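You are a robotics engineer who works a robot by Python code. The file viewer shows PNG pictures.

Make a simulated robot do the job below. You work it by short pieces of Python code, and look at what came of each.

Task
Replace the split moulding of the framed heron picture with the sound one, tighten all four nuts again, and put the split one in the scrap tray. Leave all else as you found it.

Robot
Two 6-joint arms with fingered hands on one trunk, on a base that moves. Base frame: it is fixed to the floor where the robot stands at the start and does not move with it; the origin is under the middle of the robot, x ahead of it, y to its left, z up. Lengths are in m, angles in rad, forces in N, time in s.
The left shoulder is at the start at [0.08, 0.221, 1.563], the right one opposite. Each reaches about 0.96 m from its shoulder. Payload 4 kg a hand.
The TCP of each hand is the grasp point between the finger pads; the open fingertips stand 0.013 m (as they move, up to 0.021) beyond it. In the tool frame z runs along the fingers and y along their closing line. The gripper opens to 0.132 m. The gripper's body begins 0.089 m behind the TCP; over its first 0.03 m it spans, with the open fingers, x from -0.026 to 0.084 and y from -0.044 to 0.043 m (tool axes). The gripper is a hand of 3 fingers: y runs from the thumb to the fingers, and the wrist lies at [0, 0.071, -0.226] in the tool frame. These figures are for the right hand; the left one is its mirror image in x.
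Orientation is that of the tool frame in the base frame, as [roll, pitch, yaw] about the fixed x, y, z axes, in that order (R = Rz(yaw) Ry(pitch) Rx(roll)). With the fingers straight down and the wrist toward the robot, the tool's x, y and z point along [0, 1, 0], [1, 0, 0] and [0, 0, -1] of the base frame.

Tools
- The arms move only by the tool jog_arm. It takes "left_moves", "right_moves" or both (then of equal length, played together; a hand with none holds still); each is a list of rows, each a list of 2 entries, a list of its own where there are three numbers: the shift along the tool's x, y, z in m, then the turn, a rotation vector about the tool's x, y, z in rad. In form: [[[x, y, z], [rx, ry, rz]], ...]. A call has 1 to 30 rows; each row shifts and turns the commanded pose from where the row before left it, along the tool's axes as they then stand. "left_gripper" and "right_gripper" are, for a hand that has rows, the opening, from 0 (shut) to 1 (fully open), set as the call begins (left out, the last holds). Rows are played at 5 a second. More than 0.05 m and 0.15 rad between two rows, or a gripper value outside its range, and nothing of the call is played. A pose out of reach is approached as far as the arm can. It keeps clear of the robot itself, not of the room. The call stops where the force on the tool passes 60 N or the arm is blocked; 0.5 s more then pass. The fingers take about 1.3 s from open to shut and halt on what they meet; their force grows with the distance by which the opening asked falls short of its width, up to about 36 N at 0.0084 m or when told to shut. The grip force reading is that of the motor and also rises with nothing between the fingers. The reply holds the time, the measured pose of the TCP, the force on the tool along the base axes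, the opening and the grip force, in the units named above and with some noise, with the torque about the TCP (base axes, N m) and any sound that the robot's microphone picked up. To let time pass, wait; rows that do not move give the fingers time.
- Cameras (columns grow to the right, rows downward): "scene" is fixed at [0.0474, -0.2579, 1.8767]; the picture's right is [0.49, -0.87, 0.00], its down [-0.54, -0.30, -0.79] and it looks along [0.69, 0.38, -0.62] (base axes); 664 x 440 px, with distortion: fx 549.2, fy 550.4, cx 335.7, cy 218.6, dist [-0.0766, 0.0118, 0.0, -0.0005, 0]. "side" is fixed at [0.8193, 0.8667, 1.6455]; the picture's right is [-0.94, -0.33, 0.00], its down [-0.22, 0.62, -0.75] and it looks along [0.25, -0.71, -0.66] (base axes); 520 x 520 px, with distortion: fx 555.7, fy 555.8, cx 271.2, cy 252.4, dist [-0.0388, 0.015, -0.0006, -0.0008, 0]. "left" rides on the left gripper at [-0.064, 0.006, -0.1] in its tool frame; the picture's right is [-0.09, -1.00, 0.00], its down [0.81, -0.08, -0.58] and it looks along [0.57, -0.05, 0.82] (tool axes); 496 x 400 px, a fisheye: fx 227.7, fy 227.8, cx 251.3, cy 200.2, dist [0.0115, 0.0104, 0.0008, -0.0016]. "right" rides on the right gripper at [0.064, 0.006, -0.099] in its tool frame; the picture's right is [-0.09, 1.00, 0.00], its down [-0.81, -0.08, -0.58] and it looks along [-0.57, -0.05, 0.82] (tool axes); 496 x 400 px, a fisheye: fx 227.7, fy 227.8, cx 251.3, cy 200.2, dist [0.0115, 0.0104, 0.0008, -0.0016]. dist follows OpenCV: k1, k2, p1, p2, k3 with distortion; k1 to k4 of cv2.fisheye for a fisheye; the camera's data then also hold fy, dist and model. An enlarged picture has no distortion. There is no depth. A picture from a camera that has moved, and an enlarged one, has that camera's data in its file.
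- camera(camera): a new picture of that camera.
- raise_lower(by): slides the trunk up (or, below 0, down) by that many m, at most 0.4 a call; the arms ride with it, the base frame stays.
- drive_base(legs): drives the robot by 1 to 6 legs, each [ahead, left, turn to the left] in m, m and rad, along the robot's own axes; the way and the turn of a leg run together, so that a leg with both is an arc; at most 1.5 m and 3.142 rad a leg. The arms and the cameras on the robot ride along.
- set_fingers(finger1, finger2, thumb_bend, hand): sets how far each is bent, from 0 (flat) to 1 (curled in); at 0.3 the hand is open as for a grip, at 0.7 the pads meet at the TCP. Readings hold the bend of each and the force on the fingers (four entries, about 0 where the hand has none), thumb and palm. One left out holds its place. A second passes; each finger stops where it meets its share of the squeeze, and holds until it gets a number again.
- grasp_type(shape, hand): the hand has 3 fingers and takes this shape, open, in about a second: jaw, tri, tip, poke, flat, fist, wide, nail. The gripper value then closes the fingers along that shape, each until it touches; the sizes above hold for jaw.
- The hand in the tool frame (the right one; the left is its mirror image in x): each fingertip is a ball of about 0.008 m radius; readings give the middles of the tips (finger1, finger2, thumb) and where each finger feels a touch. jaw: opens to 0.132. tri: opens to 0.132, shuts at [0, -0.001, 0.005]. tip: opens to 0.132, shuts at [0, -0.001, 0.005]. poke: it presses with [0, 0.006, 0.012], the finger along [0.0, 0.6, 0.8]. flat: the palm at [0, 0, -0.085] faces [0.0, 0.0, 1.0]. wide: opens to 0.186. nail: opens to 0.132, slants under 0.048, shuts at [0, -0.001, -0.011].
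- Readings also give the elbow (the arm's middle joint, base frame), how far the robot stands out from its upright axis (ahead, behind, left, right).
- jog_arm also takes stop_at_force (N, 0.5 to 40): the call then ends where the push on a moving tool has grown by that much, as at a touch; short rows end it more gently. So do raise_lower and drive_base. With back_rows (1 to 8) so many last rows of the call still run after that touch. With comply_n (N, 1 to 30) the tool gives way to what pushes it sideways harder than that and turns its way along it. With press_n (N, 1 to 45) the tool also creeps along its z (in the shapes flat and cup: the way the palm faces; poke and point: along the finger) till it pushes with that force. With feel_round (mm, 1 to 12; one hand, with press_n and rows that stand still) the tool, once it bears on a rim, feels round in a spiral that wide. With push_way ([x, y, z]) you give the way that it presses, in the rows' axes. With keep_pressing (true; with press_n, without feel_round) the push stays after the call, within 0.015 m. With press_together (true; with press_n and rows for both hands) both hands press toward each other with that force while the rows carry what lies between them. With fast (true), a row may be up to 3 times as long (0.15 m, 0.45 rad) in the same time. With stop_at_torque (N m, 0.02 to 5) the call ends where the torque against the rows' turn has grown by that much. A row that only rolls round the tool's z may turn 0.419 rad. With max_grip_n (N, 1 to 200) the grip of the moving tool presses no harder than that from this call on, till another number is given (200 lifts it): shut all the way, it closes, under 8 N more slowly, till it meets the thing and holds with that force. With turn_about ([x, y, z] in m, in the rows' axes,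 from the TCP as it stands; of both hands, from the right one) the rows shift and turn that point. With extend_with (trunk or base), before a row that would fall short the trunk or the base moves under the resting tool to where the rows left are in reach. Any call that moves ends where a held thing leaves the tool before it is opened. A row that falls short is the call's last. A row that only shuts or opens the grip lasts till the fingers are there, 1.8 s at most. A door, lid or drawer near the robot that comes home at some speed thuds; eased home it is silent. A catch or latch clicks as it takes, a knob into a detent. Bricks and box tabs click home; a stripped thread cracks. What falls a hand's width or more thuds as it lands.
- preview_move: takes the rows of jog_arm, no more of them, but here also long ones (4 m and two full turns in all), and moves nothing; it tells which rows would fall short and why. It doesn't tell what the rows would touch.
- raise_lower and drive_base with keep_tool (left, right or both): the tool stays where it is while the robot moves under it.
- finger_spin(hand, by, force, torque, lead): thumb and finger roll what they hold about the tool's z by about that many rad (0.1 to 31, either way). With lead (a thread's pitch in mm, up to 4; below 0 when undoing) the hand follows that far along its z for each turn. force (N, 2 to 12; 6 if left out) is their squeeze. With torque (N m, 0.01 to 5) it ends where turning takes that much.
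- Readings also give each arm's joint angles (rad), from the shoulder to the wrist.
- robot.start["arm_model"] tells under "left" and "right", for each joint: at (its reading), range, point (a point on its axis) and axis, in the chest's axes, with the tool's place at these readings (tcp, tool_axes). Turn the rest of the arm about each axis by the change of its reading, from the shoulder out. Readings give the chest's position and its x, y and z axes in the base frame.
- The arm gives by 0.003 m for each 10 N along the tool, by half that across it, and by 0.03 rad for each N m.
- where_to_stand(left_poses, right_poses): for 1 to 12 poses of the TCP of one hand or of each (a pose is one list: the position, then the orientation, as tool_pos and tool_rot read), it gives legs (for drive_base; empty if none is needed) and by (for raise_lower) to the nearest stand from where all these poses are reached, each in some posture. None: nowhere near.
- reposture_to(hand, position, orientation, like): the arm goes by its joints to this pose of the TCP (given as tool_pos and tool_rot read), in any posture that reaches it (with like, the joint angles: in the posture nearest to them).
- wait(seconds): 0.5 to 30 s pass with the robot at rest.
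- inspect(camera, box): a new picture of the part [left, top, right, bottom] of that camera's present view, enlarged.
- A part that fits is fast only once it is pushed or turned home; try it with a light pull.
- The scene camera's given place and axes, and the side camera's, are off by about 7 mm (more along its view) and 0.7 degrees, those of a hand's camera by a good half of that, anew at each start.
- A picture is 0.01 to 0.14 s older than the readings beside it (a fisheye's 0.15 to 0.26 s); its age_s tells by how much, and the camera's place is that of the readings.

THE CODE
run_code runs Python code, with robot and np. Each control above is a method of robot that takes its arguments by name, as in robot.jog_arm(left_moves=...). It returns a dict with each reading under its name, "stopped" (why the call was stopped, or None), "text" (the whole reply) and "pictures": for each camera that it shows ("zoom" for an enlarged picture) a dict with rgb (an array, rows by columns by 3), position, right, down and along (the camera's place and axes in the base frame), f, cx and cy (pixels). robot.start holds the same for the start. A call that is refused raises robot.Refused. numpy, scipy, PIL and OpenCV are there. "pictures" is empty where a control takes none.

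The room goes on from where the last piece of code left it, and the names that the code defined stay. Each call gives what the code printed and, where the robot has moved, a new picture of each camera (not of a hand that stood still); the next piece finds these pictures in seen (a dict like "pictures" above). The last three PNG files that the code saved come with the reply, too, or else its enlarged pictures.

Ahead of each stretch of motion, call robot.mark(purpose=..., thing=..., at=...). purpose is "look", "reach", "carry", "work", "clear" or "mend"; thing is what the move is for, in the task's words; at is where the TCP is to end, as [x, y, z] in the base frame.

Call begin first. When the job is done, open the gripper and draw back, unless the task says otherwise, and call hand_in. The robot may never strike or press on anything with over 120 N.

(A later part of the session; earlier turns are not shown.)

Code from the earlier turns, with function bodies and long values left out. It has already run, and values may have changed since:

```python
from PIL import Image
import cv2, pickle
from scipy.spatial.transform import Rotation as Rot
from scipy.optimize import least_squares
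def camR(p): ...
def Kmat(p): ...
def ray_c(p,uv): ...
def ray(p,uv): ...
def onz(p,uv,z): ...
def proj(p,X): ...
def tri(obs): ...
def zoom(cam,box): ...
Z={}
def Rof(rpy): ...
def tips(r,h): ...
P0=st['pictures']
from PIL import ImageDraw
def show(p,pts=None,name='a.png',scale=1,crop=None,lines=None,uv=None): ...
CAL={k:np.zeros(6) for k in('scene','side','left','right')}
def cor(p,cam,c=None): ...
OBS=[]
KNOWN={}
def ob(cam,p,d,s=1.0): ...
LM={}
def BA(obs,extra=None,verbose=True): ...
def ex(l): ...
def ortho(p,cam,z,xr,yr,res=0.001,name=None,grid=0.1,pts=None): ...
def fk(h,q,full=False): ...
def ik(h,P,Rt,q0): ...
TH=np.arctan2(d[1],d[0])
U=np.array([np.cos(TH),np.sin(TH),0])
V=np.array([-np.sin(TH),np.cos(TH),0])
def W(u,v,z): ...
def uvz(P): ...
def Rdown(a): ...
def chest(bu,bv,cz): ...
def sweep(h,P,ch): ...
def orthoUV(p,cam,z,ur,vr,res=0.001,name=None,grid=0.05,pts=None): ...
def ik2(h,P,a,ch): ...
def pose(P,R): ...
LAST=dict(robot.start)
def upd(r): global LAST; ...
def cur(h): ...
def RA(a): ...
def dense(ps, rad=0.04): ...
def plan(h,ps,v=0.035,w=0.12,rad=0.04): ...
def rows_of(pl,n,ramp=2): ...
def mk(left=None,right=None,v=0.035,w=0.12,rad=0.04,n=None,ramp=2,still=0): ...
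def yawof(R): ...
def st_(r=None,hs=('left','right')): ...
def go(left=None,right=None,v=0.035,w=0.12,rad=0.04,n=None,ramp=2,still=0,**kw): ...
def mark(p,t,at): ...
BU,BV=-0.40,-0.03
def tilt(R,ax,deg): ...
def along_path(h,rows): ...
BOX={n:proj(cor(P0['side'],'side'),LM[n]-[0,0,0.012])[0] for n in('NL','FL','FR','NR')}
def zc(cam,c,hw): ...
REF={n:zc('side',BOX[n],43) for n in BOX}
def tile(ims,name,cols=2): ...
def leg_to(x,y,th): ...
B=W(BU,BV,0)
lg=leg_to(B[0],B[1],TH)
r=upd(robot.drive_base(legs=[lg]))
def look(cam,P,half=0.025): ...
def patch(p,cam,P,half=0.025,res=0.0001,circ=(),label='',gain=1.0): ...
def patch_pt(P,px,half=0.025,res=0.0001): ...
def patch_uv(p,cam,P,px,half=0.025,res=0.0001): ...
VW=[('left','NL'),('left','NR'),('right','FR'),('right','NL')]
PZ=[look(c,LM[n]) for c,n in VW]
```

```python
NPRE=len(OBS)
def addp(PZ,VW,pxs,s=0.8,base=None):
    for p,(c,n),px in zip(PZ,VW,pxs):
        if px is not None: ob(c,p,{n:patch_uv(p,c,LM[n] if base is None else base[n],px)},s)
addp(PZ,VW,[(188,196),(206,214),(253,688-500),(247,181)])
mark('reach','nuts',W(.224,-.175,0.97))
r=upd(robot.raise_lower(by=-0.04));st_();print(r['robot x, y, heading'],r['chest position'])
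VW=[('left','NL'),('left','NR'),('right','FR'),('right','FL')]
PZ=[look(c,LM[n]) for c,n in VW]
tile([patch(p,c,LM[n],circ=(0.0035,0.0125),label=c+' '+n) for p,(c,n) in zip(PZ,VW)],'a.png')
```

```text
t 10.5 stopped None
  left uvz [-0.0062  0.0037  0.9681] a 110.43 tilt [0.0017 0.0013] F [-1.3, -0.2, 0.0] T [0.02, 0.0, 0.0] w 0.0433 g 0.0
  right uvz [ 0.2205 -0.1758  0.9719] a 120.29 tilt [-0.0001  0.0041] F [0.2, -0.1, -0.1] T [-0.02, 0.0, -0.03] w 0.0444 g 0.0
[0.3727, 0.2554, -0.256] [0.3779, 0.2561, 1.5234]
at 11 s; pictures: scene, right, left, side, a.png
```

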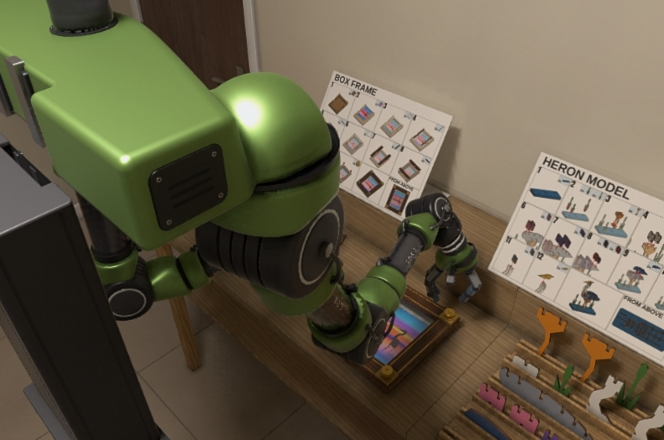

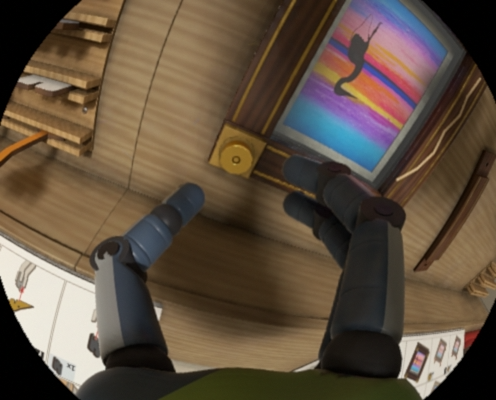

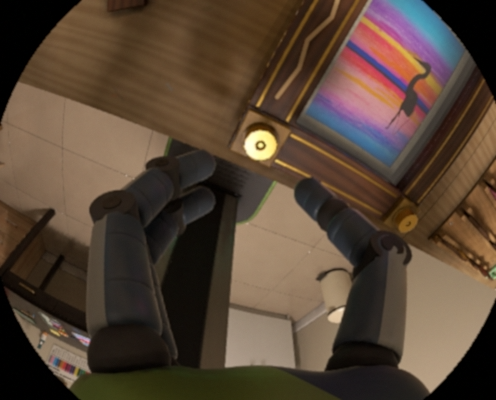

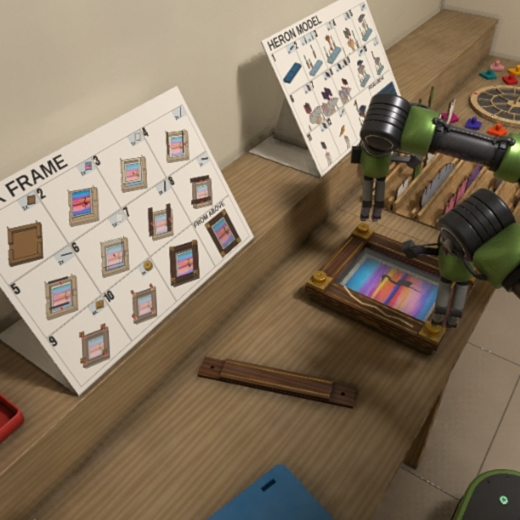

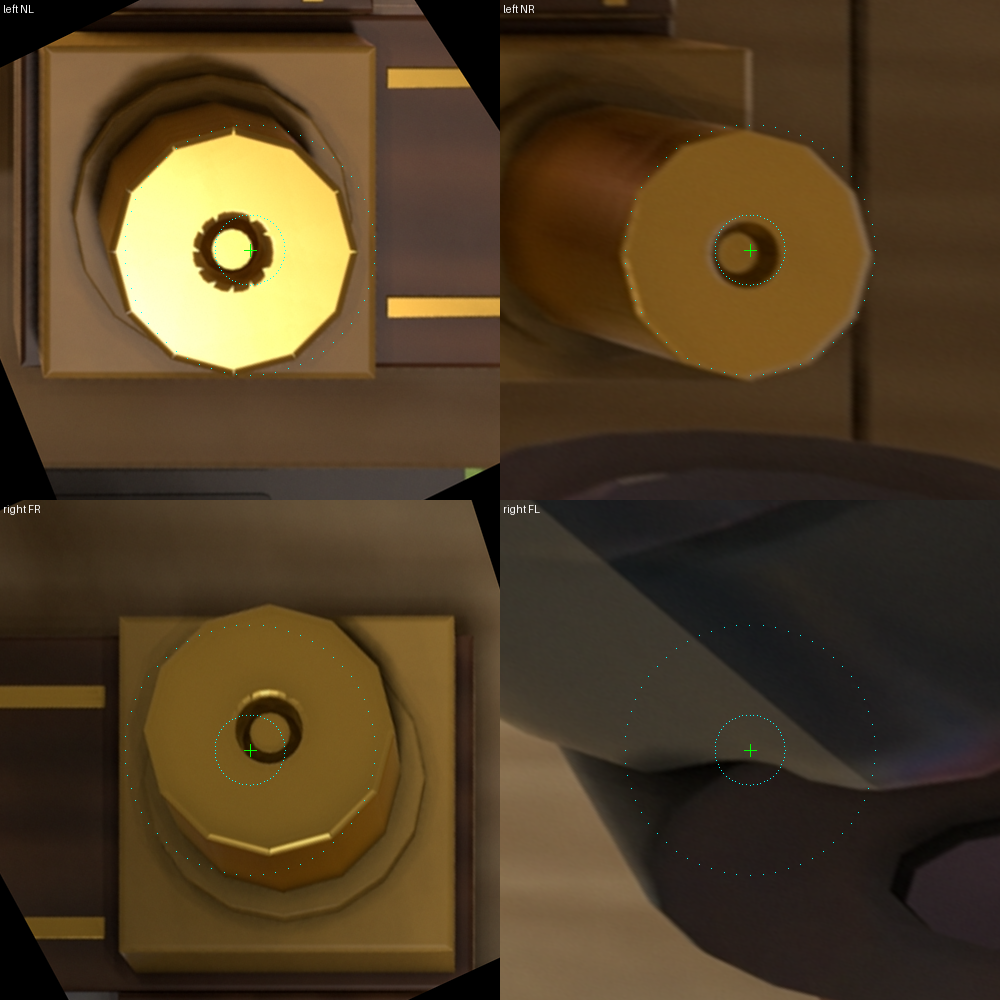

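```python
OLD=OBS[NPRE:];del OBS[NPRE:]
print([ (o[1]['position'],o[1]['age_s']) for o in OLD]);print([(p['position'],p['age_s']) for p in PZ])
for i in range(3):
    print(robot.camera(camera='left')['pictures']['left']['position'],end=' ')
r=upd(robot.wait(seconds=0.5));st_();print(r['robot x, y, heading'],r['chest position'])
VW=[('left','NL'),('left','NR'),('right','FR'),('right','FR')]
PZ2=[look(c,LM[n]) for c,n in VW]
print([(p['position'],p['age_s']) for p in PZ2])
tile([patch(p,c,LM[n],circ=(0.0035,0.0125),label=c+' '+n) for p,(c,n) in zip(PZ2,VW)],'a.png')
```

```text
[(array([0.8326, 0.1973, 1.1081]), 0.23), (array([0.8326, 0.1973, 1.1081]), 0.23), (array([ 0.8798, -0.0591,  1.1082]), 0.198), (array([ 0.8798, -0.0591,  1.1082]), 0.198)]
[(array([0.8301, 0.1947, 1.069 ]), 0.227), (array([0.8301, 0.1947, 1.069 ]), 0.227), (array([ 0.8774, -0.0608,  1.07  ]), 0.194), (array([ 0.8774, -0.0608,  1.07  ]), 0.194)]
[0.8301 0.1947 1.069 ] [0.8301 0.1947 1.069 ] [0.8301 0.1947 1.069 ] t 11.1 stopped None
  left uvz [-0.006   0.0036  0.9681] a 110.43 tilt [0.0017 0.0013] F [0.5, -0.1, 0.0] T [0.01, -0.06, 0.03] w 0.0433 g 0.1
  right uvz [ 0.2205 -0.1759  0.9718] a 120.29 tilt [-0.0001  0.0041] F [-0.1, 1.3, -0.3] T [-0.02, 0.04, 0.04] w 0.0444 g 0.1
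[0.3727, 0.2554, -0.256] [0.378, 0.2559, 1.5233]
[(array([0.8301, 0.1946, 1.0689]), 0.236), (array([0.8301, 0.1946, 1.0689]), 0.236), (array([ 0.8774, -0.0609,  1.0699]), 0.204), (array([ 0.8774, -0.0609,  1.0699]), 0.204)]
at 11 s; pictures: scene, side, a.png
```

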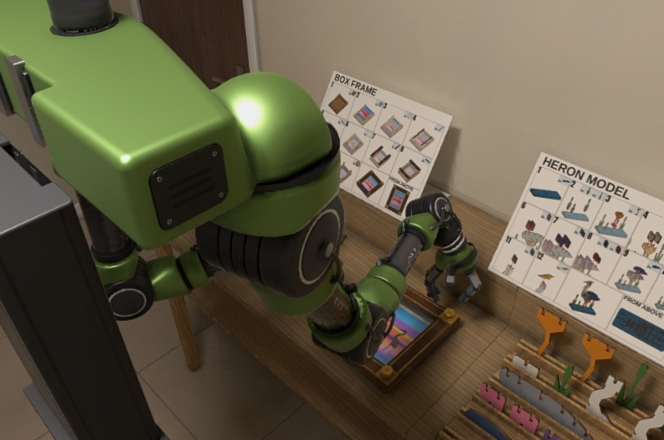

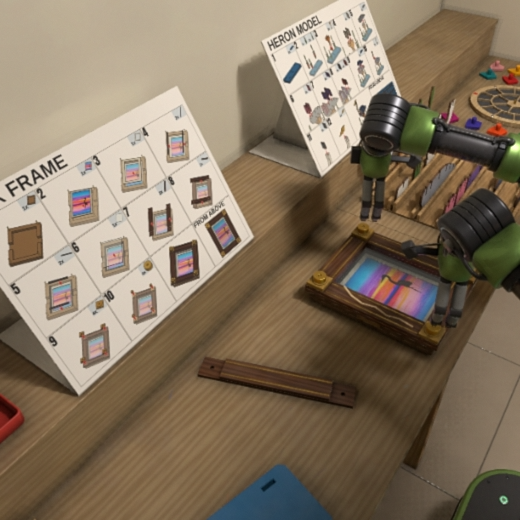

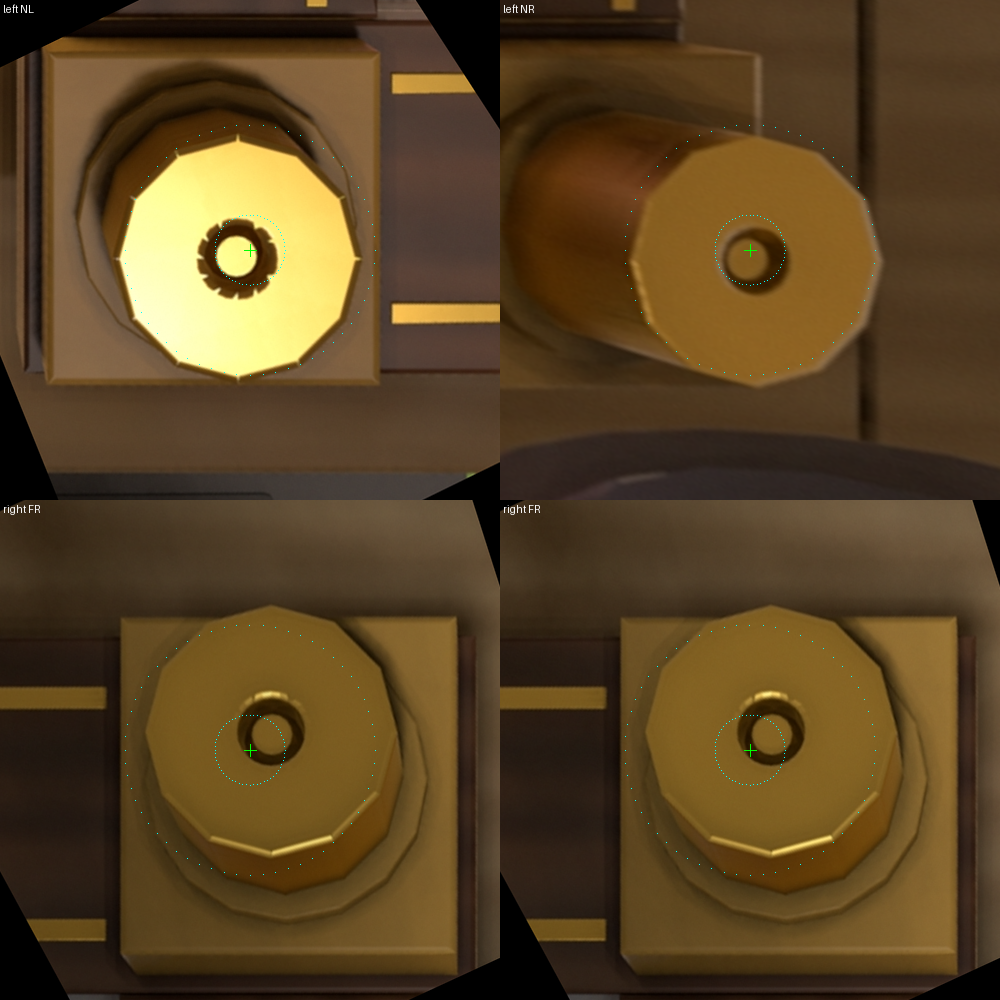

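```python
addp(PZ2,VW,[(238.5,259),(257,262),(272,231),None])
KEEP1=(PZ2,dict(LAST))
def sphere_outline(p,c,r):
    d=c-p['position'];L_=np.linalg.norm(d);d=d/L_;a=np.cross(d,[0.3,0.5,0.8]);a/=np.linalg.norm(a);b=np.cross(d,a)
    t=np.linspace(0,2*np.pi,50)[:,None];return c+r*(np.cos(t)*a+np.sin(t)*b)/np.sqrt(1-(r/L_)**2)
ims=[];TZ={}
for h,box in(('left',[165,135,255,225]),('left',[270,160,360,250]),('right',[140,160,230,250]),('right',[265,140,355,230])):
    p=zoom(h,box);TZ[h,box[0]]=p;q=cor(p,h);q=dict(q);q['rgb']=np.clip(p['rgb']*1.8,0,255)
    ims.append(show(q,tips(LAST,h),None,lines=[sphere_outline(q,c,0.008) for c in tips(LAST,h)]))
tile(ims,'a.png')
```

```text
at 11 s; pictures: a.png
```

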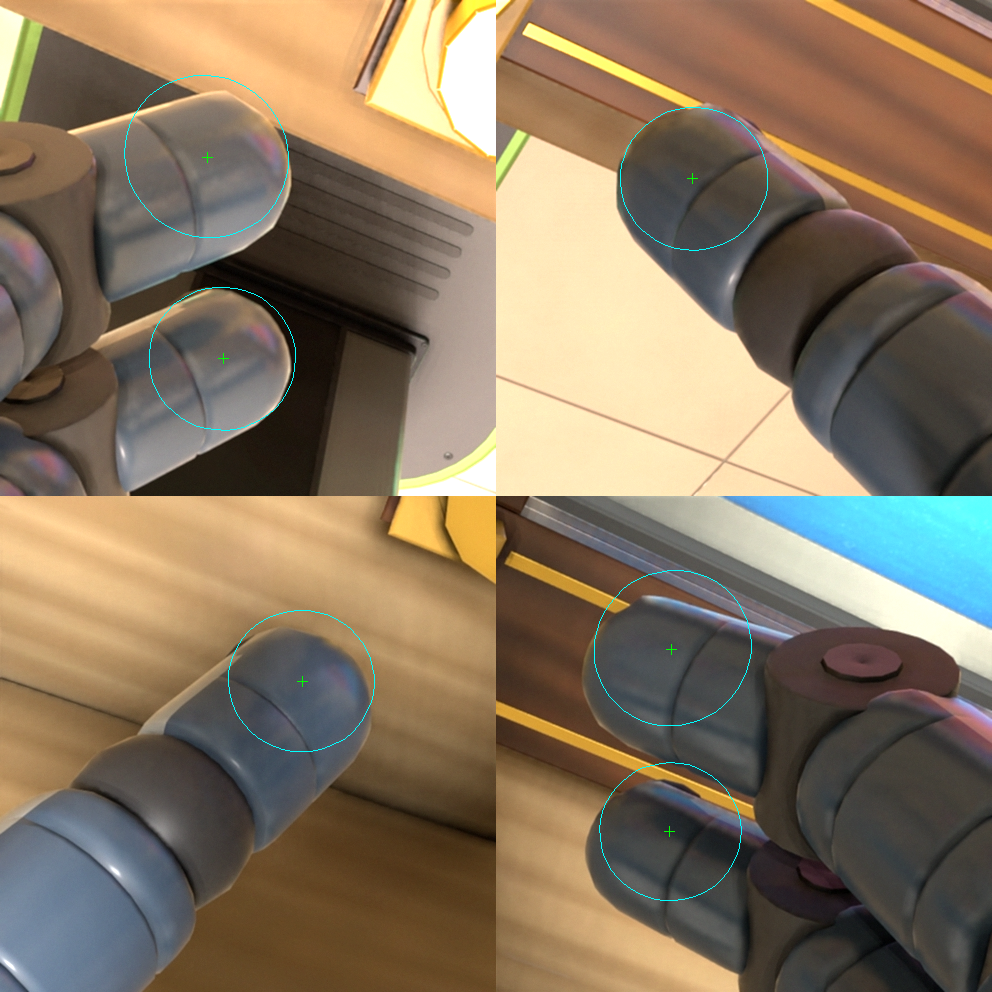

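```python
def tipsN(r,h,loc): return np.array(r[h+'_tool_pos'])+np.array(loc)@Rof(r[h+'_tool_rot']).T
print(LAST['left_fingertips'],LAST['right_fingertips'])
a=tipsN(LAST,'left',[[-.012,.0297,.005],[.012,.0297,.005],[0,-.0305,.004]]);b=tipsN(LAST,'right',[[.012,.030,.005],[-.012,.030,.005],[0,-.0312,.004]])
KNOWN.update(Bl1=a[0],Bl2=a[1],Blt=a[2],Br1=b[0],Br2=b[1],Brt=b[2])
ob('left',TZ['left',165],dict(Bl1=(208,170),Bl2=(219,360)),5);ob('left',TZ['left',270],dict(Blt=(193,181)),5)
ob('right',TZ['right',140],dict(Brt=(299,200)),5);ob('right',TZ['right',265],dict(Br1=(165,178),Br2=(162,354)),5)
# nut outline vertices
for k,(i,pxs) in dict(NL=(0,[(238,137),(238,381),(116,259),(361,259)]),FR=(2,[(272,105),(272,357),(146,231),(398,231)])).items():
    for j,px in enumerate(pxs):
        n='%s_v%d'%(k,j);LM[n]=patch_pt(LM[k],px);ob(VW[i][0],PZ2[i],{n:patch_uv(PZ2[i],VW[i][0],LM[k],px)},0.3)
TPRE=np.zeros(3)
def BA(obs,extra=None,verbose=True):
    names=sorted({o[2] for o in obs if o[2] not in KNOWN})
    cams=list(CAL)
    for n in names:
        if n not in LM: LM[n]=tri([(cor(o[1],o[0]),o[3]) for o in obs if o[2]==n])[0]
    x0=np.r_[np.concatenate([CAL[c] for c in cams]),TPRE,np.concatenate([LM[n] for n in names])]
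    pre=[(o[0],camR(o[1]),np.array(o[1]['position']),o[2],ray_c(o[1],o[3]),o[4]/o[1]['f'],i<NPRE) for i,o in enumerate(obs)]
    def un(x): return {c:x[6*i:6*i+6] for i,c in enumerate(cams)},x[24:27],{**KNOWN,**{n:x[27+3*i:30+3*i] for i,n in enumerate(names)}}
    def res(x):
        c,T,l=un(x);r=[]
        Rc={k:Rot.from_rotvec(v[3:]).as_matrix() for k,v in c.items()}
        sh=lambda X:np.array([T[0]-T[2]*(X[1]-.1),T[1]+T[2]*(X[0]-.8),0])
        for cam,R,p,n,d,s,old in pre:
            X=l[n];hand=cam in('left','right')
            if old and hand: p=p+sh(p);R=Rot.from_rotvec([0,0,T[2]]).as_matrix()@R
            if old and n in KNOWN: X=X+sh(X)
            v=Rc[cam].T@(R.T@(X-p)-c[cam][:3]);v=v/np.linalg.norm(v)
            r+=list((v-d)/np.hypot(s,0.0012 if hand and '_v' not in n else 0.0003 if hand else 0))
        for k in cams:
            sp,sr=(0.006,0.009) if k in('scene','side') else (0.003,0.005)
            r+=list(c[k][:3]/sp)+list(c[k][3:]/sr)
        r+=list(T/[.002,.002,.003])
        if extra: r+=list(extra(l))
        return np.array(r)
    s=least_squares(res,x0,x_scale=0.001,loss='soft_l1',f_scale=2)
    c,T,l=un(s.x);CAL.update(c);TPRE[:]=T;LM.update({n:l[n] for n in names})
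    r=res(s.x)
    if verbose:
        for k in cams: print(k,CAL[k])
        e=np.linalg.norm(r[:3*len(obs)].reshape(-1,3),axis=1)
        print('T',T,'rms',np.sqrt((e**2).mean()),[(o[0],o[2],round(float(x),1)) for o,x in zip(obs,e) if x>2.2])
    return names
def ex2(l):
    r=ex(l);D=[]
    for k in('NL','FR'):
        r+=[(l['%s_v%d'%(k,j)][2]-l[k][2])/0.0001 for j in range(4)]
        D.append((np.linalg.norm(l[k+'_v0']-l[k+'_v1'])+np.linalg.norm(l[k+'_v2']-l[k+'_v3']))/2)
    r+=[(D[0]-D[1])/0.00025]
    return r
BA(OBS,ex2)
for n in('NL','FL','FR','NR','spN','spF','crF','crN'):print(n,uvz(LM[n]))
for k in('NL','FR'):print(np.linalg.norm(LM[k+'_v0']-LM[k+'_v1']),np.linalg.norm(LM[k+'_v2']-LM[k+'_v3']))
```

```text
[[-0.0119, 0.0302, 0.0054], [0.0123, 0.0293, 0.0047], [0.0004, -0.0306, 0.004]] [[0.0116, 0.0293, 0.005], [-0.0117, 0.0297, 0.0047], [0.0003, -0.0313, 0.0039]]
scene [-0.0042 -0.0042 -0.0052  0.0043 -0.0026  0.0097]
side [-0.0039  0.002  -0.0017 -0.0007 -0.0062  0.0104]
left [-0.001  -0.0018 -0.0023 -0.0005 -0.0078 -0.0018]
right [ 0.0053 -0.003  -0.0039  0.0004 -0.0003  0.0028]
T [-0.0002  0.0009 -0.0003] rms 0.6342703082841691 [('right', 'Br1', 2.3)]
NL [-0.0004  0.0009  0.9142]
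FL [ 0.2291 -0.0001  0.9143]
FR [ 0.2286 -0.18    0.9143]
NR [-0.0011 -0.179   0.9142]
spN [0.0782 0.1734 0.8578]
spF [0.2938 0.2521 0.8579]
crF [ 0.1841 -0.0194  0.8933]
crN [0.0342 0.0033 0.8936]
0.024477892236562653 0.024550437220060686
0.02490491945627235 0.02489801799057451
at 11 s; pictures: none, as the robot has not moved
```

```python
AN={'left':110,'right':120}
def nutpose(h,P,dz=0.0,a=None,cy=0.0015):
    R=RA(AN[h] if a is None else a);return (np.array(P)-R[:,1]*cy+[0,0,dz],R)
pl,pr=nutpose('left',LM['NL'],0.0005),nutpose('right',LM['FR'],0.0005)
mark('reach','nuts',pr[0])
r=go([(pl[0]+[0,0,0.025],pl[1]),pl],[(pr[0]+[0,0,0.025],pr[1]),pr],v=0.015,still=1,left_gripper=0.26,right_gripper=0.26)
print(uvz(pl[0]),uvz(pr[0]))
VW=[('left','NL'),('right','FR')]
PZ=[look(c,LM[n],0.03) for c,n in VW]
tile([patch(p,c,LM[n],circ=(0.0035,0.0125),label=c+' '+n) for p,(c,n) in zip(PZ,VW)]+[show(zc('side',BOX[n],43),None,None) for c,n in VW],'a.png')
print(r['left_fingertips'],r['right_fingertips'])
```

```text
t 13.6 stopped None
  left uvz [ 0.0008 -0.0013  0.9165] a 109.92 tilt [0.0013 0.0022] F [0.0, -0.2, 0.2] T [0.0, 0.0, -0.03] w 0.0353 g 0.1
  right uvz [ 0.2316 -0.18    0.9154] a 120.29 tilt [-0.0011  0.0058] F [-0.2, 0.2, 1.1] T [0.0, 0.0, -0.03] w 0.034 g 0.1
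[ 0.0002 -0.0006  0.9147] [ 0.2293 -0.1813  0.9148]
[[-0.0118, 0.0263, 0.005], [0.0117, 0.0245, 0.0044], [-0.0007, -0.025, 0.004]] [[0.0125, 0.0246, 0.0053], [-0.0128, 0.0256, 0.0068], [-0.0001, -0.0256, 0.0037]]
at 14 s; pictures: scene, right, left, side, a.png
```

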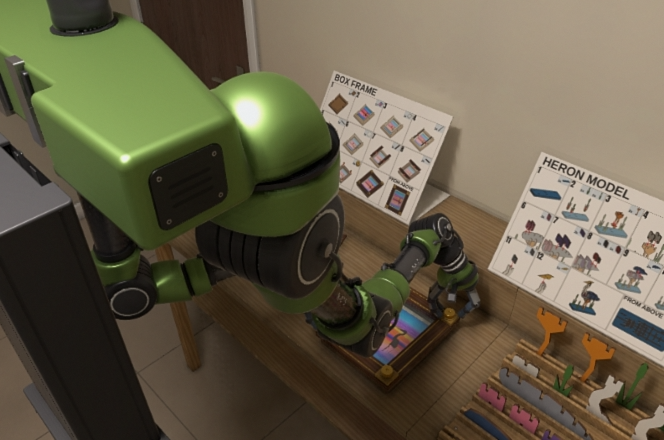

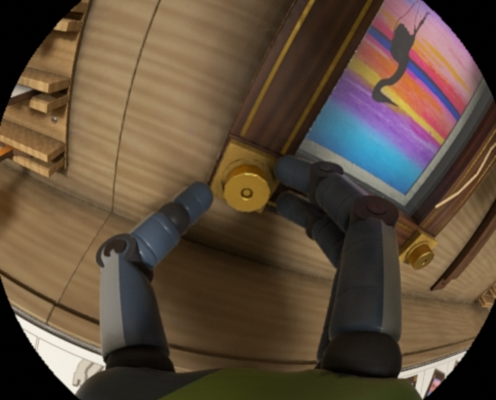

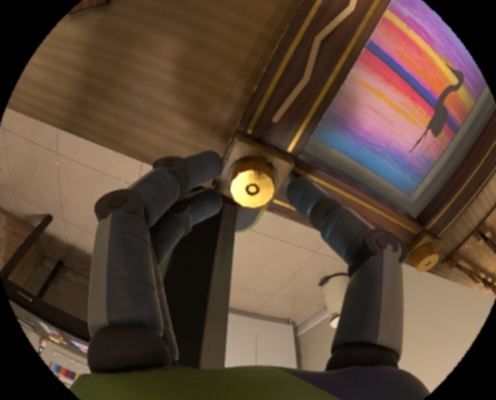

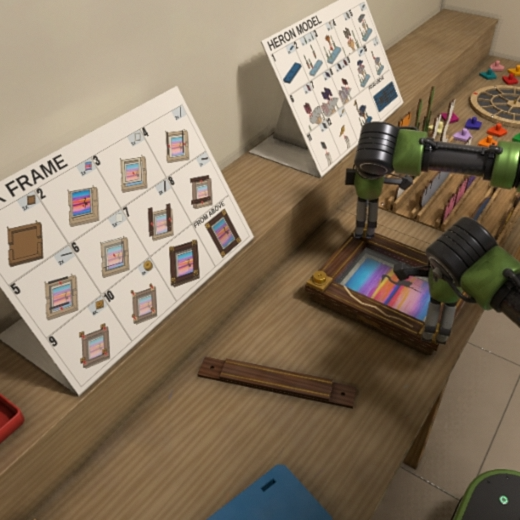

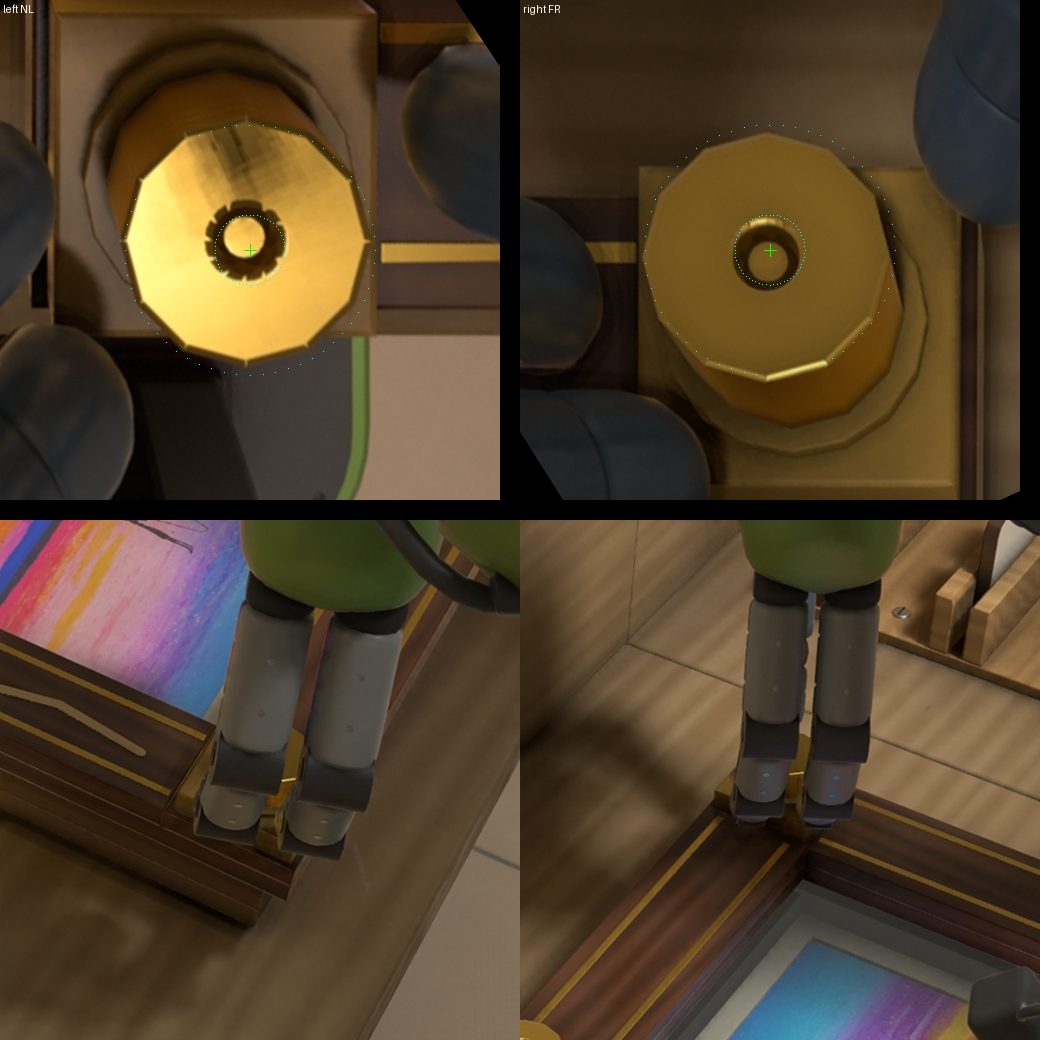

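```python
r=upd(robot.wait(seconds=0.5));st_()
PZ=[look(c,LM[n],0.03) for c,n in VW]+[look('left',LM['NR']),look('right',LM['FL'])]
VW=VW+[('left','NR'),('right','FL')]
tile([patch(p,c,LM[n],circ=(0.0035,0.0125),label=c+' '+n) for p,(c,n) in zip(PZ,VW)],'a.png')
```

```text
t 14.1 stopped None
  left uvz [ 0.0008 -0.0014  0.9166] a 109.92 tilt [0.0007 0.0041] F [-0.4, 0.7, 0.5] T [0.04, 0.02, 0.02] w 0.0353 g 0.1
  right uvz [ 0.2314 -0.1802  0.9152] a 120.29 tilt [-0.0001  0.0041] F [-0.2, -0.3, 1.4] T [0.01, 0.0, 0.0] w 0.0343 g 0.0
at 14 s; pictures: scene, side, a.png
```

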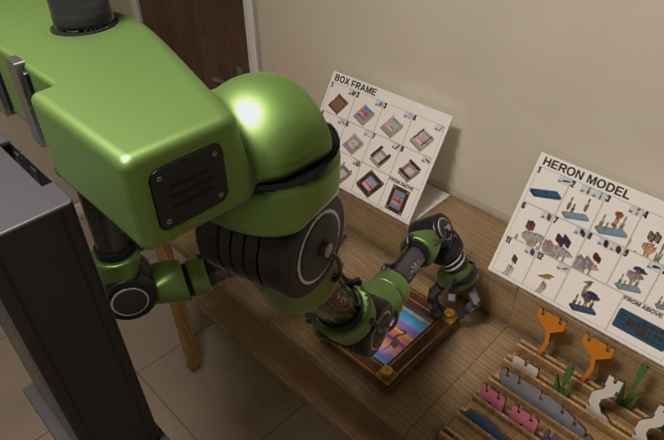

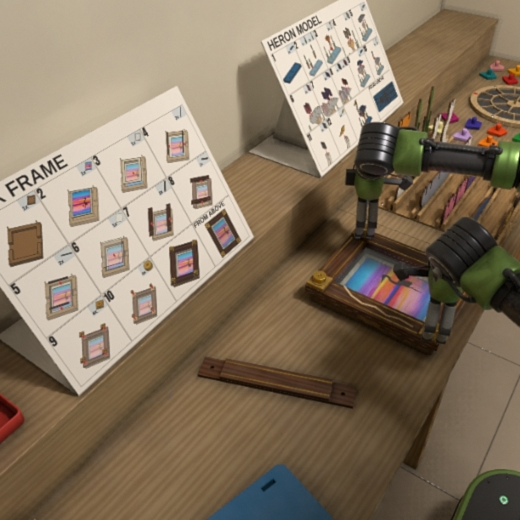

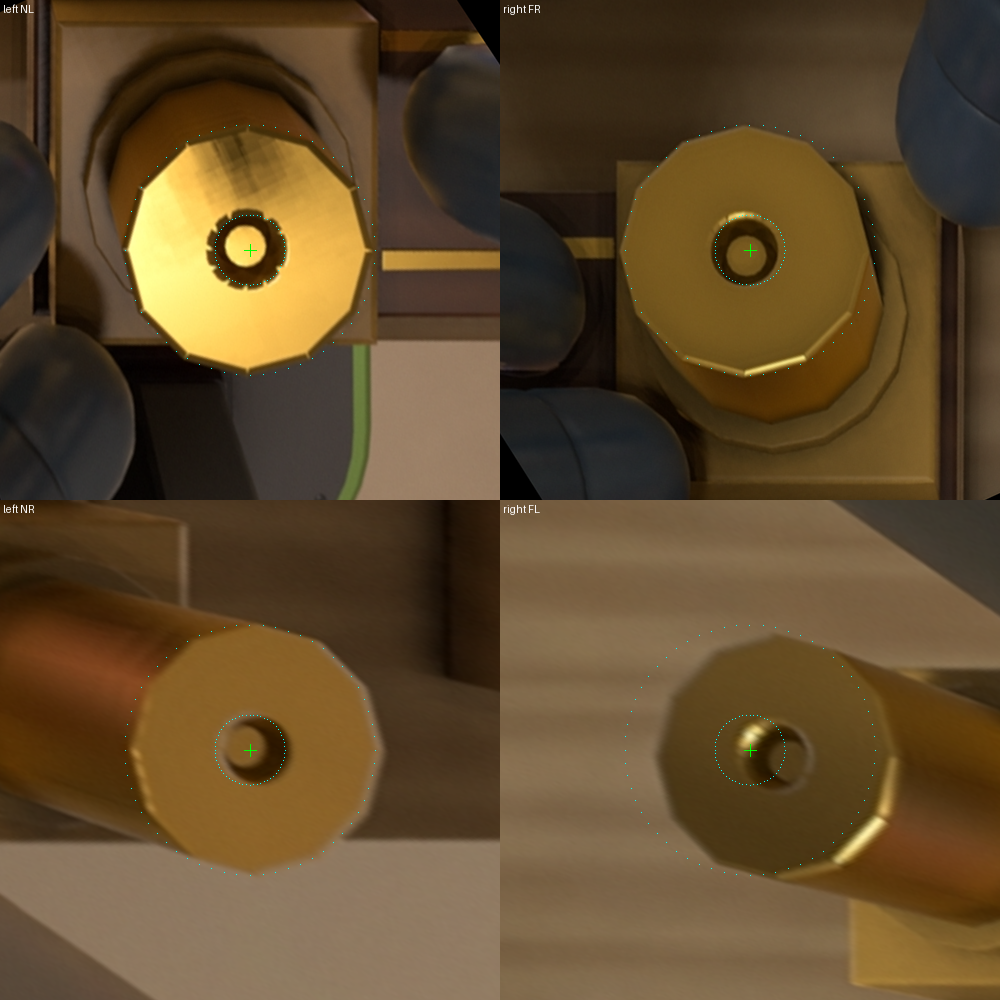

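```python
addp(PZ,VW,[(247.5,250),(245,250),(256,250),(278,256)])
BA(OBS,ex2)
for n in('NL','FL','FR','NR'):print(n,uvz(LM[n]))
pl,pr=nutpose('left',LM['NL'],0.0003),nutpose('right',LM['FR'],0.0003)
r=go([pl],[pr],n=1,still=1)
print(uvz(pl[0]),uvz(pr[0]))
```

```text
scene [-0.0052 -0.0042 -0.0047  0.0043 -0.0019  0.0101]
side [-0.0037  0.0016 -0.0015 -0.001  -0.0063  0.0111]
left [-0.0008 -0.0017 -0.0021 -0.0003 -0.009  -0.0015]
right [ 0.0047 -0.0031 -0.0044  0.0001  0.0035  0.0057]
T [-0.0003  0.0009 -0.0004] rms 0.636787741426988 [('right', 'Br1', 2.3)]
NL [-0.0004  0.001   0.9142]
FL [ 0.2292 -0.0003  0.9142]
FR [ 0.2284 -0.1798  0.9144]
NR [-0.0012 -0.1786  0.9143]
t 15.2 stopped None
  left uvz [0.0004 0.0018 0.915 ] a 109.92 tilt [0.0013 0.0022] F [-0.6, -0.2, 0.1] T [-0.01, 0.0, -0.01] w 0.0353 g 0.1
  right uvz [ 0.23   -0.1818  0.9147] a 119.60 tilt [-0.0012 -0.006 ] F [0.1, 0.7, 2.8] T [0.1, 0.05, -0.03] w 0.0337 g 0.1
[ 0.0002 -0.0005  0.9145] [ 0.2292 -0.1811  0.9147]
at 15 s; pictures: scene, side
```

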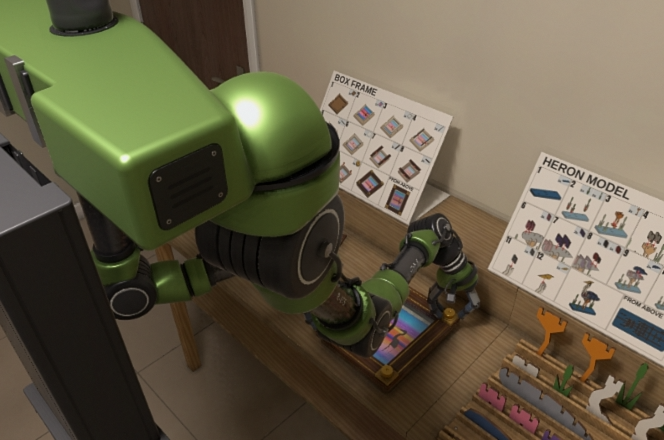

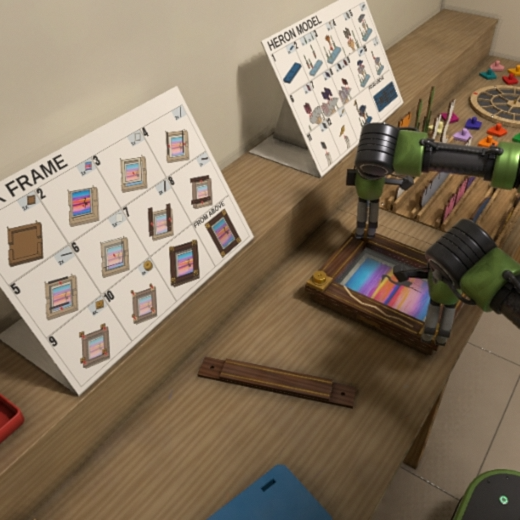

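```python
print(LAST['text'])
def rel(h,d):
    P,R=cur(h);return (P+d[0]*U+d[1]*V+[0,0,d[2]],R)
mark('work','nuts',pr[0])
r=go([rel('left',[0,-0.001,0.0005])],[rel('right',[0,0,0.001])],n=1,still=2,left_gripper=0.0,max_grip_n=8)
print(r['text'])
```

```text
clock: 15.2
left_tool_pos: [0.7738, 0.1805, 0.915]
left_tool_rot: [3.14, 0.002, -3.06]
left_ft_force: [-0.6, -0.2, 0.1]
left_ft_torque: [-0.01, 0.0, -0.01]
left_width: 0.0353
left_grasp_force: 0.1
left_shape: tip
left_bend: [0.6, 0.6, 0.59]
left_finger forces: [0.0, 0.0, 0.0, 0.1, 0.0, 0.1]
left_fingertips: [[-0.0118, 0.0263, 0.005], [0.0117, 0.0245, 0.0044], [-0.0007, -0.025, 0.004]]
left_joint angles: [-0.405, -0.15, 0.0, 1.813, 0.529, -1.199, 2.238]
left_elbow: [0.4933, 0.4619, 1.1473]
right_tool_pos: [0.947, -0.057, 0.9147]
right_tool_rot: [-3.137, -0.004, -2.891]
right_ft_force: [0.1, 0.7, 2.8]
right_ft_torque: [0.1, 0.05, -0.03]
right_width: 0.0337
right_grasp_force: 0.1
right_shape: tip
right_bend: [0.6, 0.59, 0.6]
right_finger forces: [3.8, 0.0, 0.0, 0.0, 0.0, 0.0]
right_fingertips: [[0.0125, 0.0246, 0.0053], [-0.0128, 0.0256, 0.0068], [-0.0001, -0.0256, 0.0037]]
right_touch: [[0.0074, 0.0237, 0.0142], -, -]
right_joint angles: [-0.239, 0.435, 0.0, 1.079, -0.691, -1.354, -1.744]
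right_elbow: [0.5871, 0.0212, 1.1993]
left joints allow a turn about the tool's z of: [1.222, -0.524]
right joints allow a turn about the tool's z of: [1.222, -1.047]
trunk travel left (down, up): [-0.776, 0.064]
robot x, y, heading: [0.3727, 0.2554, -0.256]
stands out: [0.675, 0.29, 0.315, 0.307]
chest position: [0.3779, 0.2563, 1.5234]
chest axes: [[0.9668, -0.2554, -0.0019], [0.2554, 0.9668, -0.0003], [0.0019, -0.0002, 1.0]]
t 17.1 stopped None
  left uvz [ 0.0023 -0.0018  0.9165] a 109.97 tilt [-0.0006 -0.0072] F [0.0, -3.0, 4.3] T [-0.01, -0.03, 0.03] w 0.0187 g 7.5
  right uvz [ 0.2291 -0.1817  0.9155] a 119.72 tilt [-0.0024 -0.0078] F [-1.2, -0.5, 0.4] T [0.01, -0.02, -0.01] w 0.0339 g 0.1
clock: 17.1
left_tool_pos: [0.7746, 0.1765, 0.9165]
left_tool_rot: [-3.135, -0.003, -3.059]
left_ft_force: [0.0, -3.0, 4.3]
left_mean force: [0.51, -1.5, 2.2]
left_ft_torque: [-0.01, -0.03, 0.03]
left_width: 0.0187
left_grasp_force: 7.5
left_shape: tip
left_bend: [0.67, 0.65, 0.66]
left_finger forces: [0.1, 0.1, 0.0, 0.0, 0.0, 0.0]
left_fingertips: [[-0.0117, 0.0129, 0.0045], [0.0124, 0.017, 0.0028], [0.0004, -0.0125, 0.0015]]
left_joint angles: [-0.403, -0.148, 0.0, 1.815, 0.538, -1.199, 2.238]
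left_elbow: [0.4955, 0.4607, 1.1461]
right_tool_pos: [0.9462, -0.0567, 0.9155]
right_tool_rot: [-3.136, -0.006, -2.889]
right_ft_force: [-1.2, -0.5, 0.4]
right_mean force: [-0.65, -0.07, -0.17]
right_ft_torque: [0.01, -0.02, -0.01]
right_width: 0.0339
right_grasp_force: 0.1
right_shape: tip
right_bend: [0.6, 0.59, 0.6]
right_finger forces: [0.1, 0.1, 0.1, 0.0, 0.0, 0.0]
right_fingertips: [[0.0125, 0.0246, 0.0053], [-0.0128, 0.0256, 0.0068], [-0.0001, -0.0256, 0.0037]]
right_joint angles: [-0.241, 0.436, 0.0, 1.073, -0.695, -1.353, -1.744]
right_elbow: [0.5896, 0.0215, 1.1974]
left joints allow a turn about the tool's z of: [1.222, -0.524]
right joints allow a turn about the tool's z of: [1.222, -1.047]
trunk travel left (down, up): [-0.776, 0.064]
robot x, y, heading: [0.3727, 0.2553, -0.256]
stands out: [0.676, 0.29, 0.314, 0.308]
chest position: [0.377, 0.2568, 1.5231]
chest axes: [[0.9668, -0.2556, -0.002], [0.2556, 0.9668, 0.0004], [0.0018, -0.0009, 1.0]]
at 17 s; pictures: scene, left, side
```

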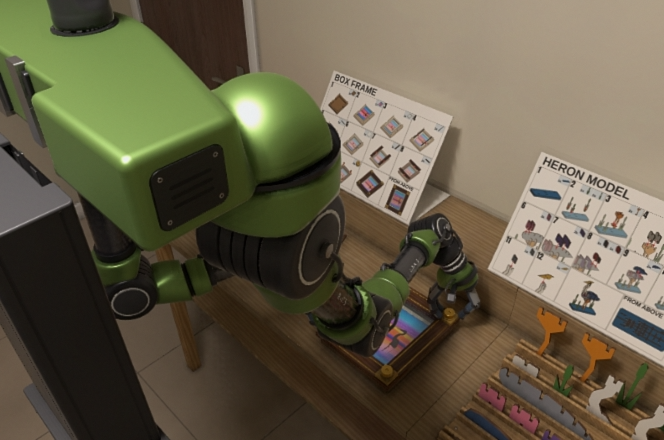

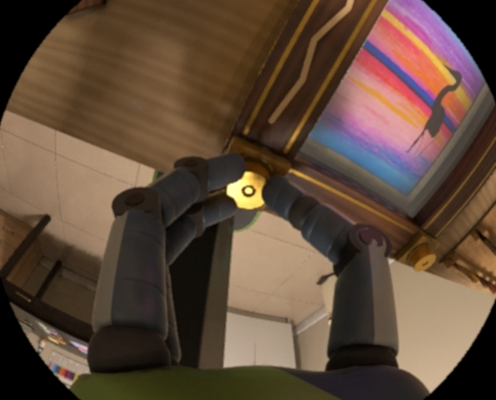

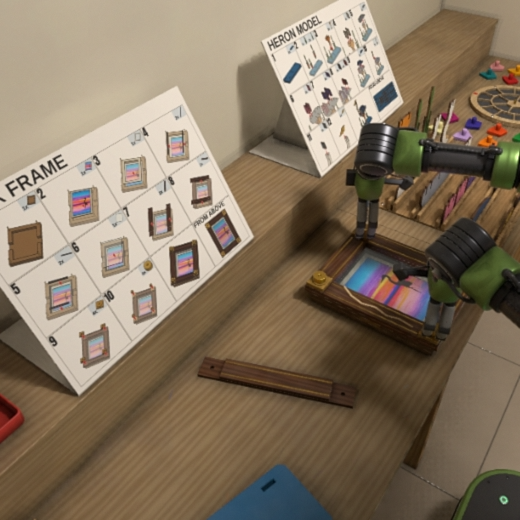

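```python
def br(p,g=1.6):
    q=dict(p);q['rgb']=np.clip(p['rgb']*g,0,255);return q
a=zoom('left',[195,130,305,240]);b=zc('side',BOX['NL'],35)
pp=cor(robot.camera(camera='right')['pictures']['right'],'right');print(proj(pp,LM['NL']))
c=zoom('right',[180,135,320,255])
pl_=cor(robot.camera(camera='left')['pictures']['left'],'left');print(proj(pl_,LM['FR']))
d=zc('scene',proj(cor(P0['scene'],'scene'),LM['FR'])[0],35)
q=cor(a,'left')
tile([show(br(q),tips(LAST,'left'),None,lines=[sphere_outline(q,c_,0.008) for c_ in tips(LAST,'left')]),show(br(b),None,None),show(br(c),None,None),show(br(d),None,None)],'a.png')
```

```text
[[558.5215  66.0767]]
[[561.3835  70.054 ]]
at 17 s; pictures: a.png
```

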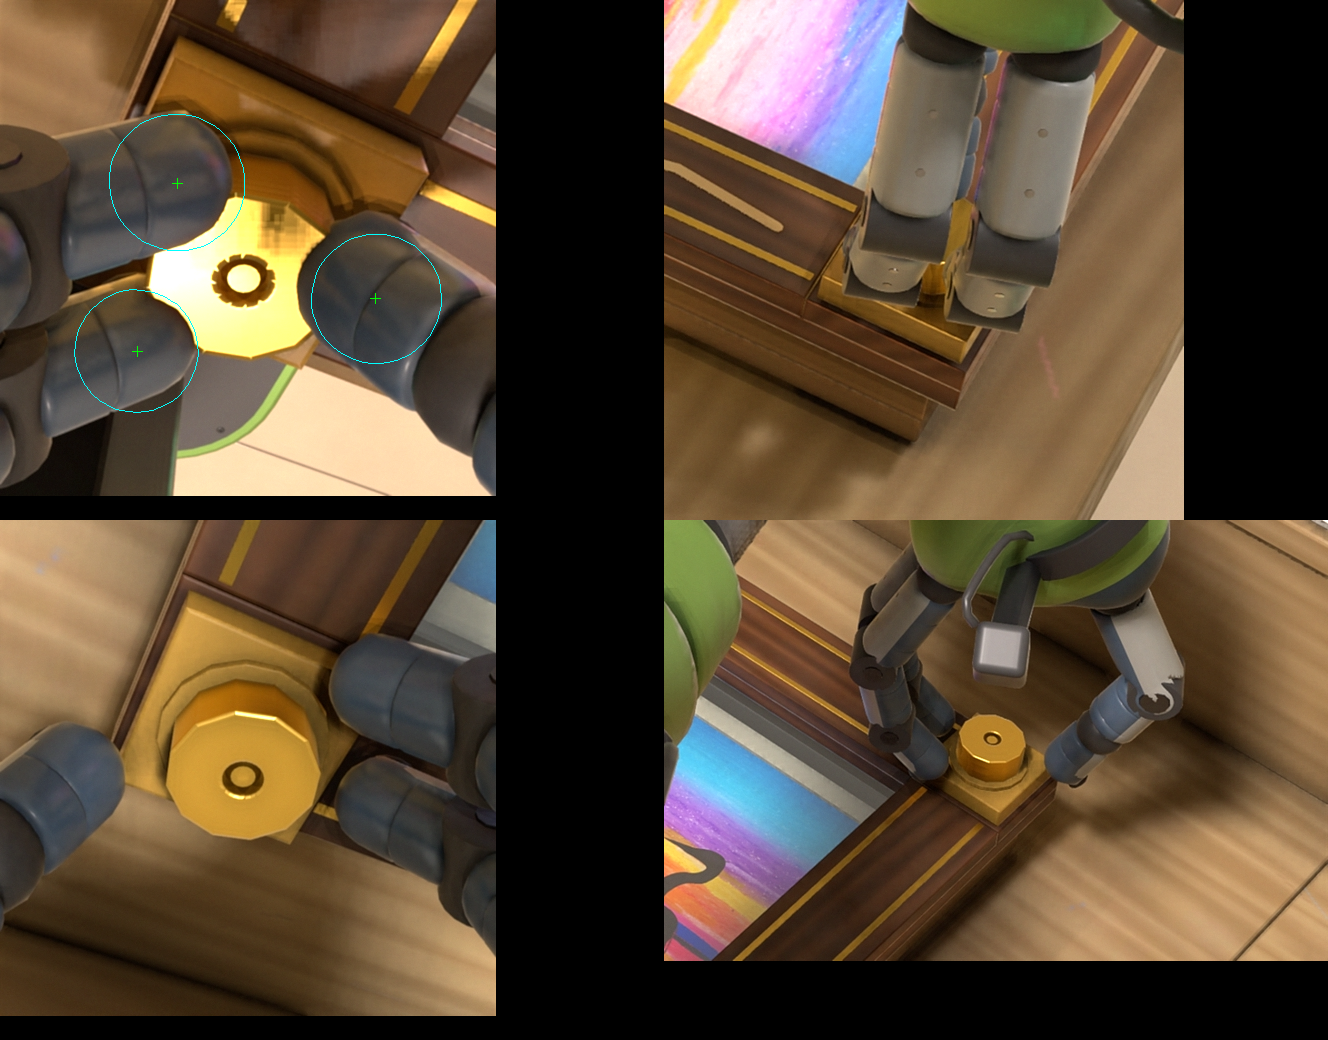

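```python
def intool(h,X,r=None):
    r=r or LAST;return (np.array(X)-np.array(r[h+'_tool_pos']))@Rof(r[h+'_tool_rot'])
X=onz(q,(243,279),0.9142);print(uvz(X),intool('left',X))
r=upd(robot.wait(seconds=0.5));st_()
def fing(h):
    print(h,{k[len(h)+1:]:v for k,v in LAST.items() if k.startswith(h) and any(s in k for s in('bend','finger','touch','mean'))})
fing('left')
a=zoom('left',[195,130,305,240]);q=cor(a,'left')
show(br(q),tips(LAST,'left'),'a.png',scale=1.5,lines=[sphere_outline(q,c_,0.008) for c_ in tips(LAST,'left')])
```

```text
[0.0013 0.0022 0.9142] [-0.0004  0.0041  0.0023]
t 17.9 stopped None
  left uvz [ 0.0018 -0.0021  0.9167] a 109.97 tilt [-0.0016 -0.0044] F [2.7, -3.0, 3.5] T [0.04, -0.03, -0.02] w 0.0167 g 8.4
  right uvz [ 0.2293 -0.1812  0.9158] a 119.71 tilt [-0.0029 -0.007 ] F [-2.6, 0.5, 0.2] T [-0.02, 0.05, 0.03] w 0.0344 g 0.1
left {'mean force': [1.99, -3.32, 4.11], 'bend': [0.68, 0.66, 0.66], 'finger forces': [4.8, 0.2, 0.0, 0.0, 5.8, 0.1], 'fingertips': [[-0.0122, 0.0126, 0.0042], [0.0115, 0.0165, 0.0043], [0.0004, -0.0125, 0.0015]], 'touch': [[-0.0075, 0.0109, 0.012], None, [0.0009, -0.0091, 0.0014]]}
at 18 s; pictures: scene, side, a.png
```

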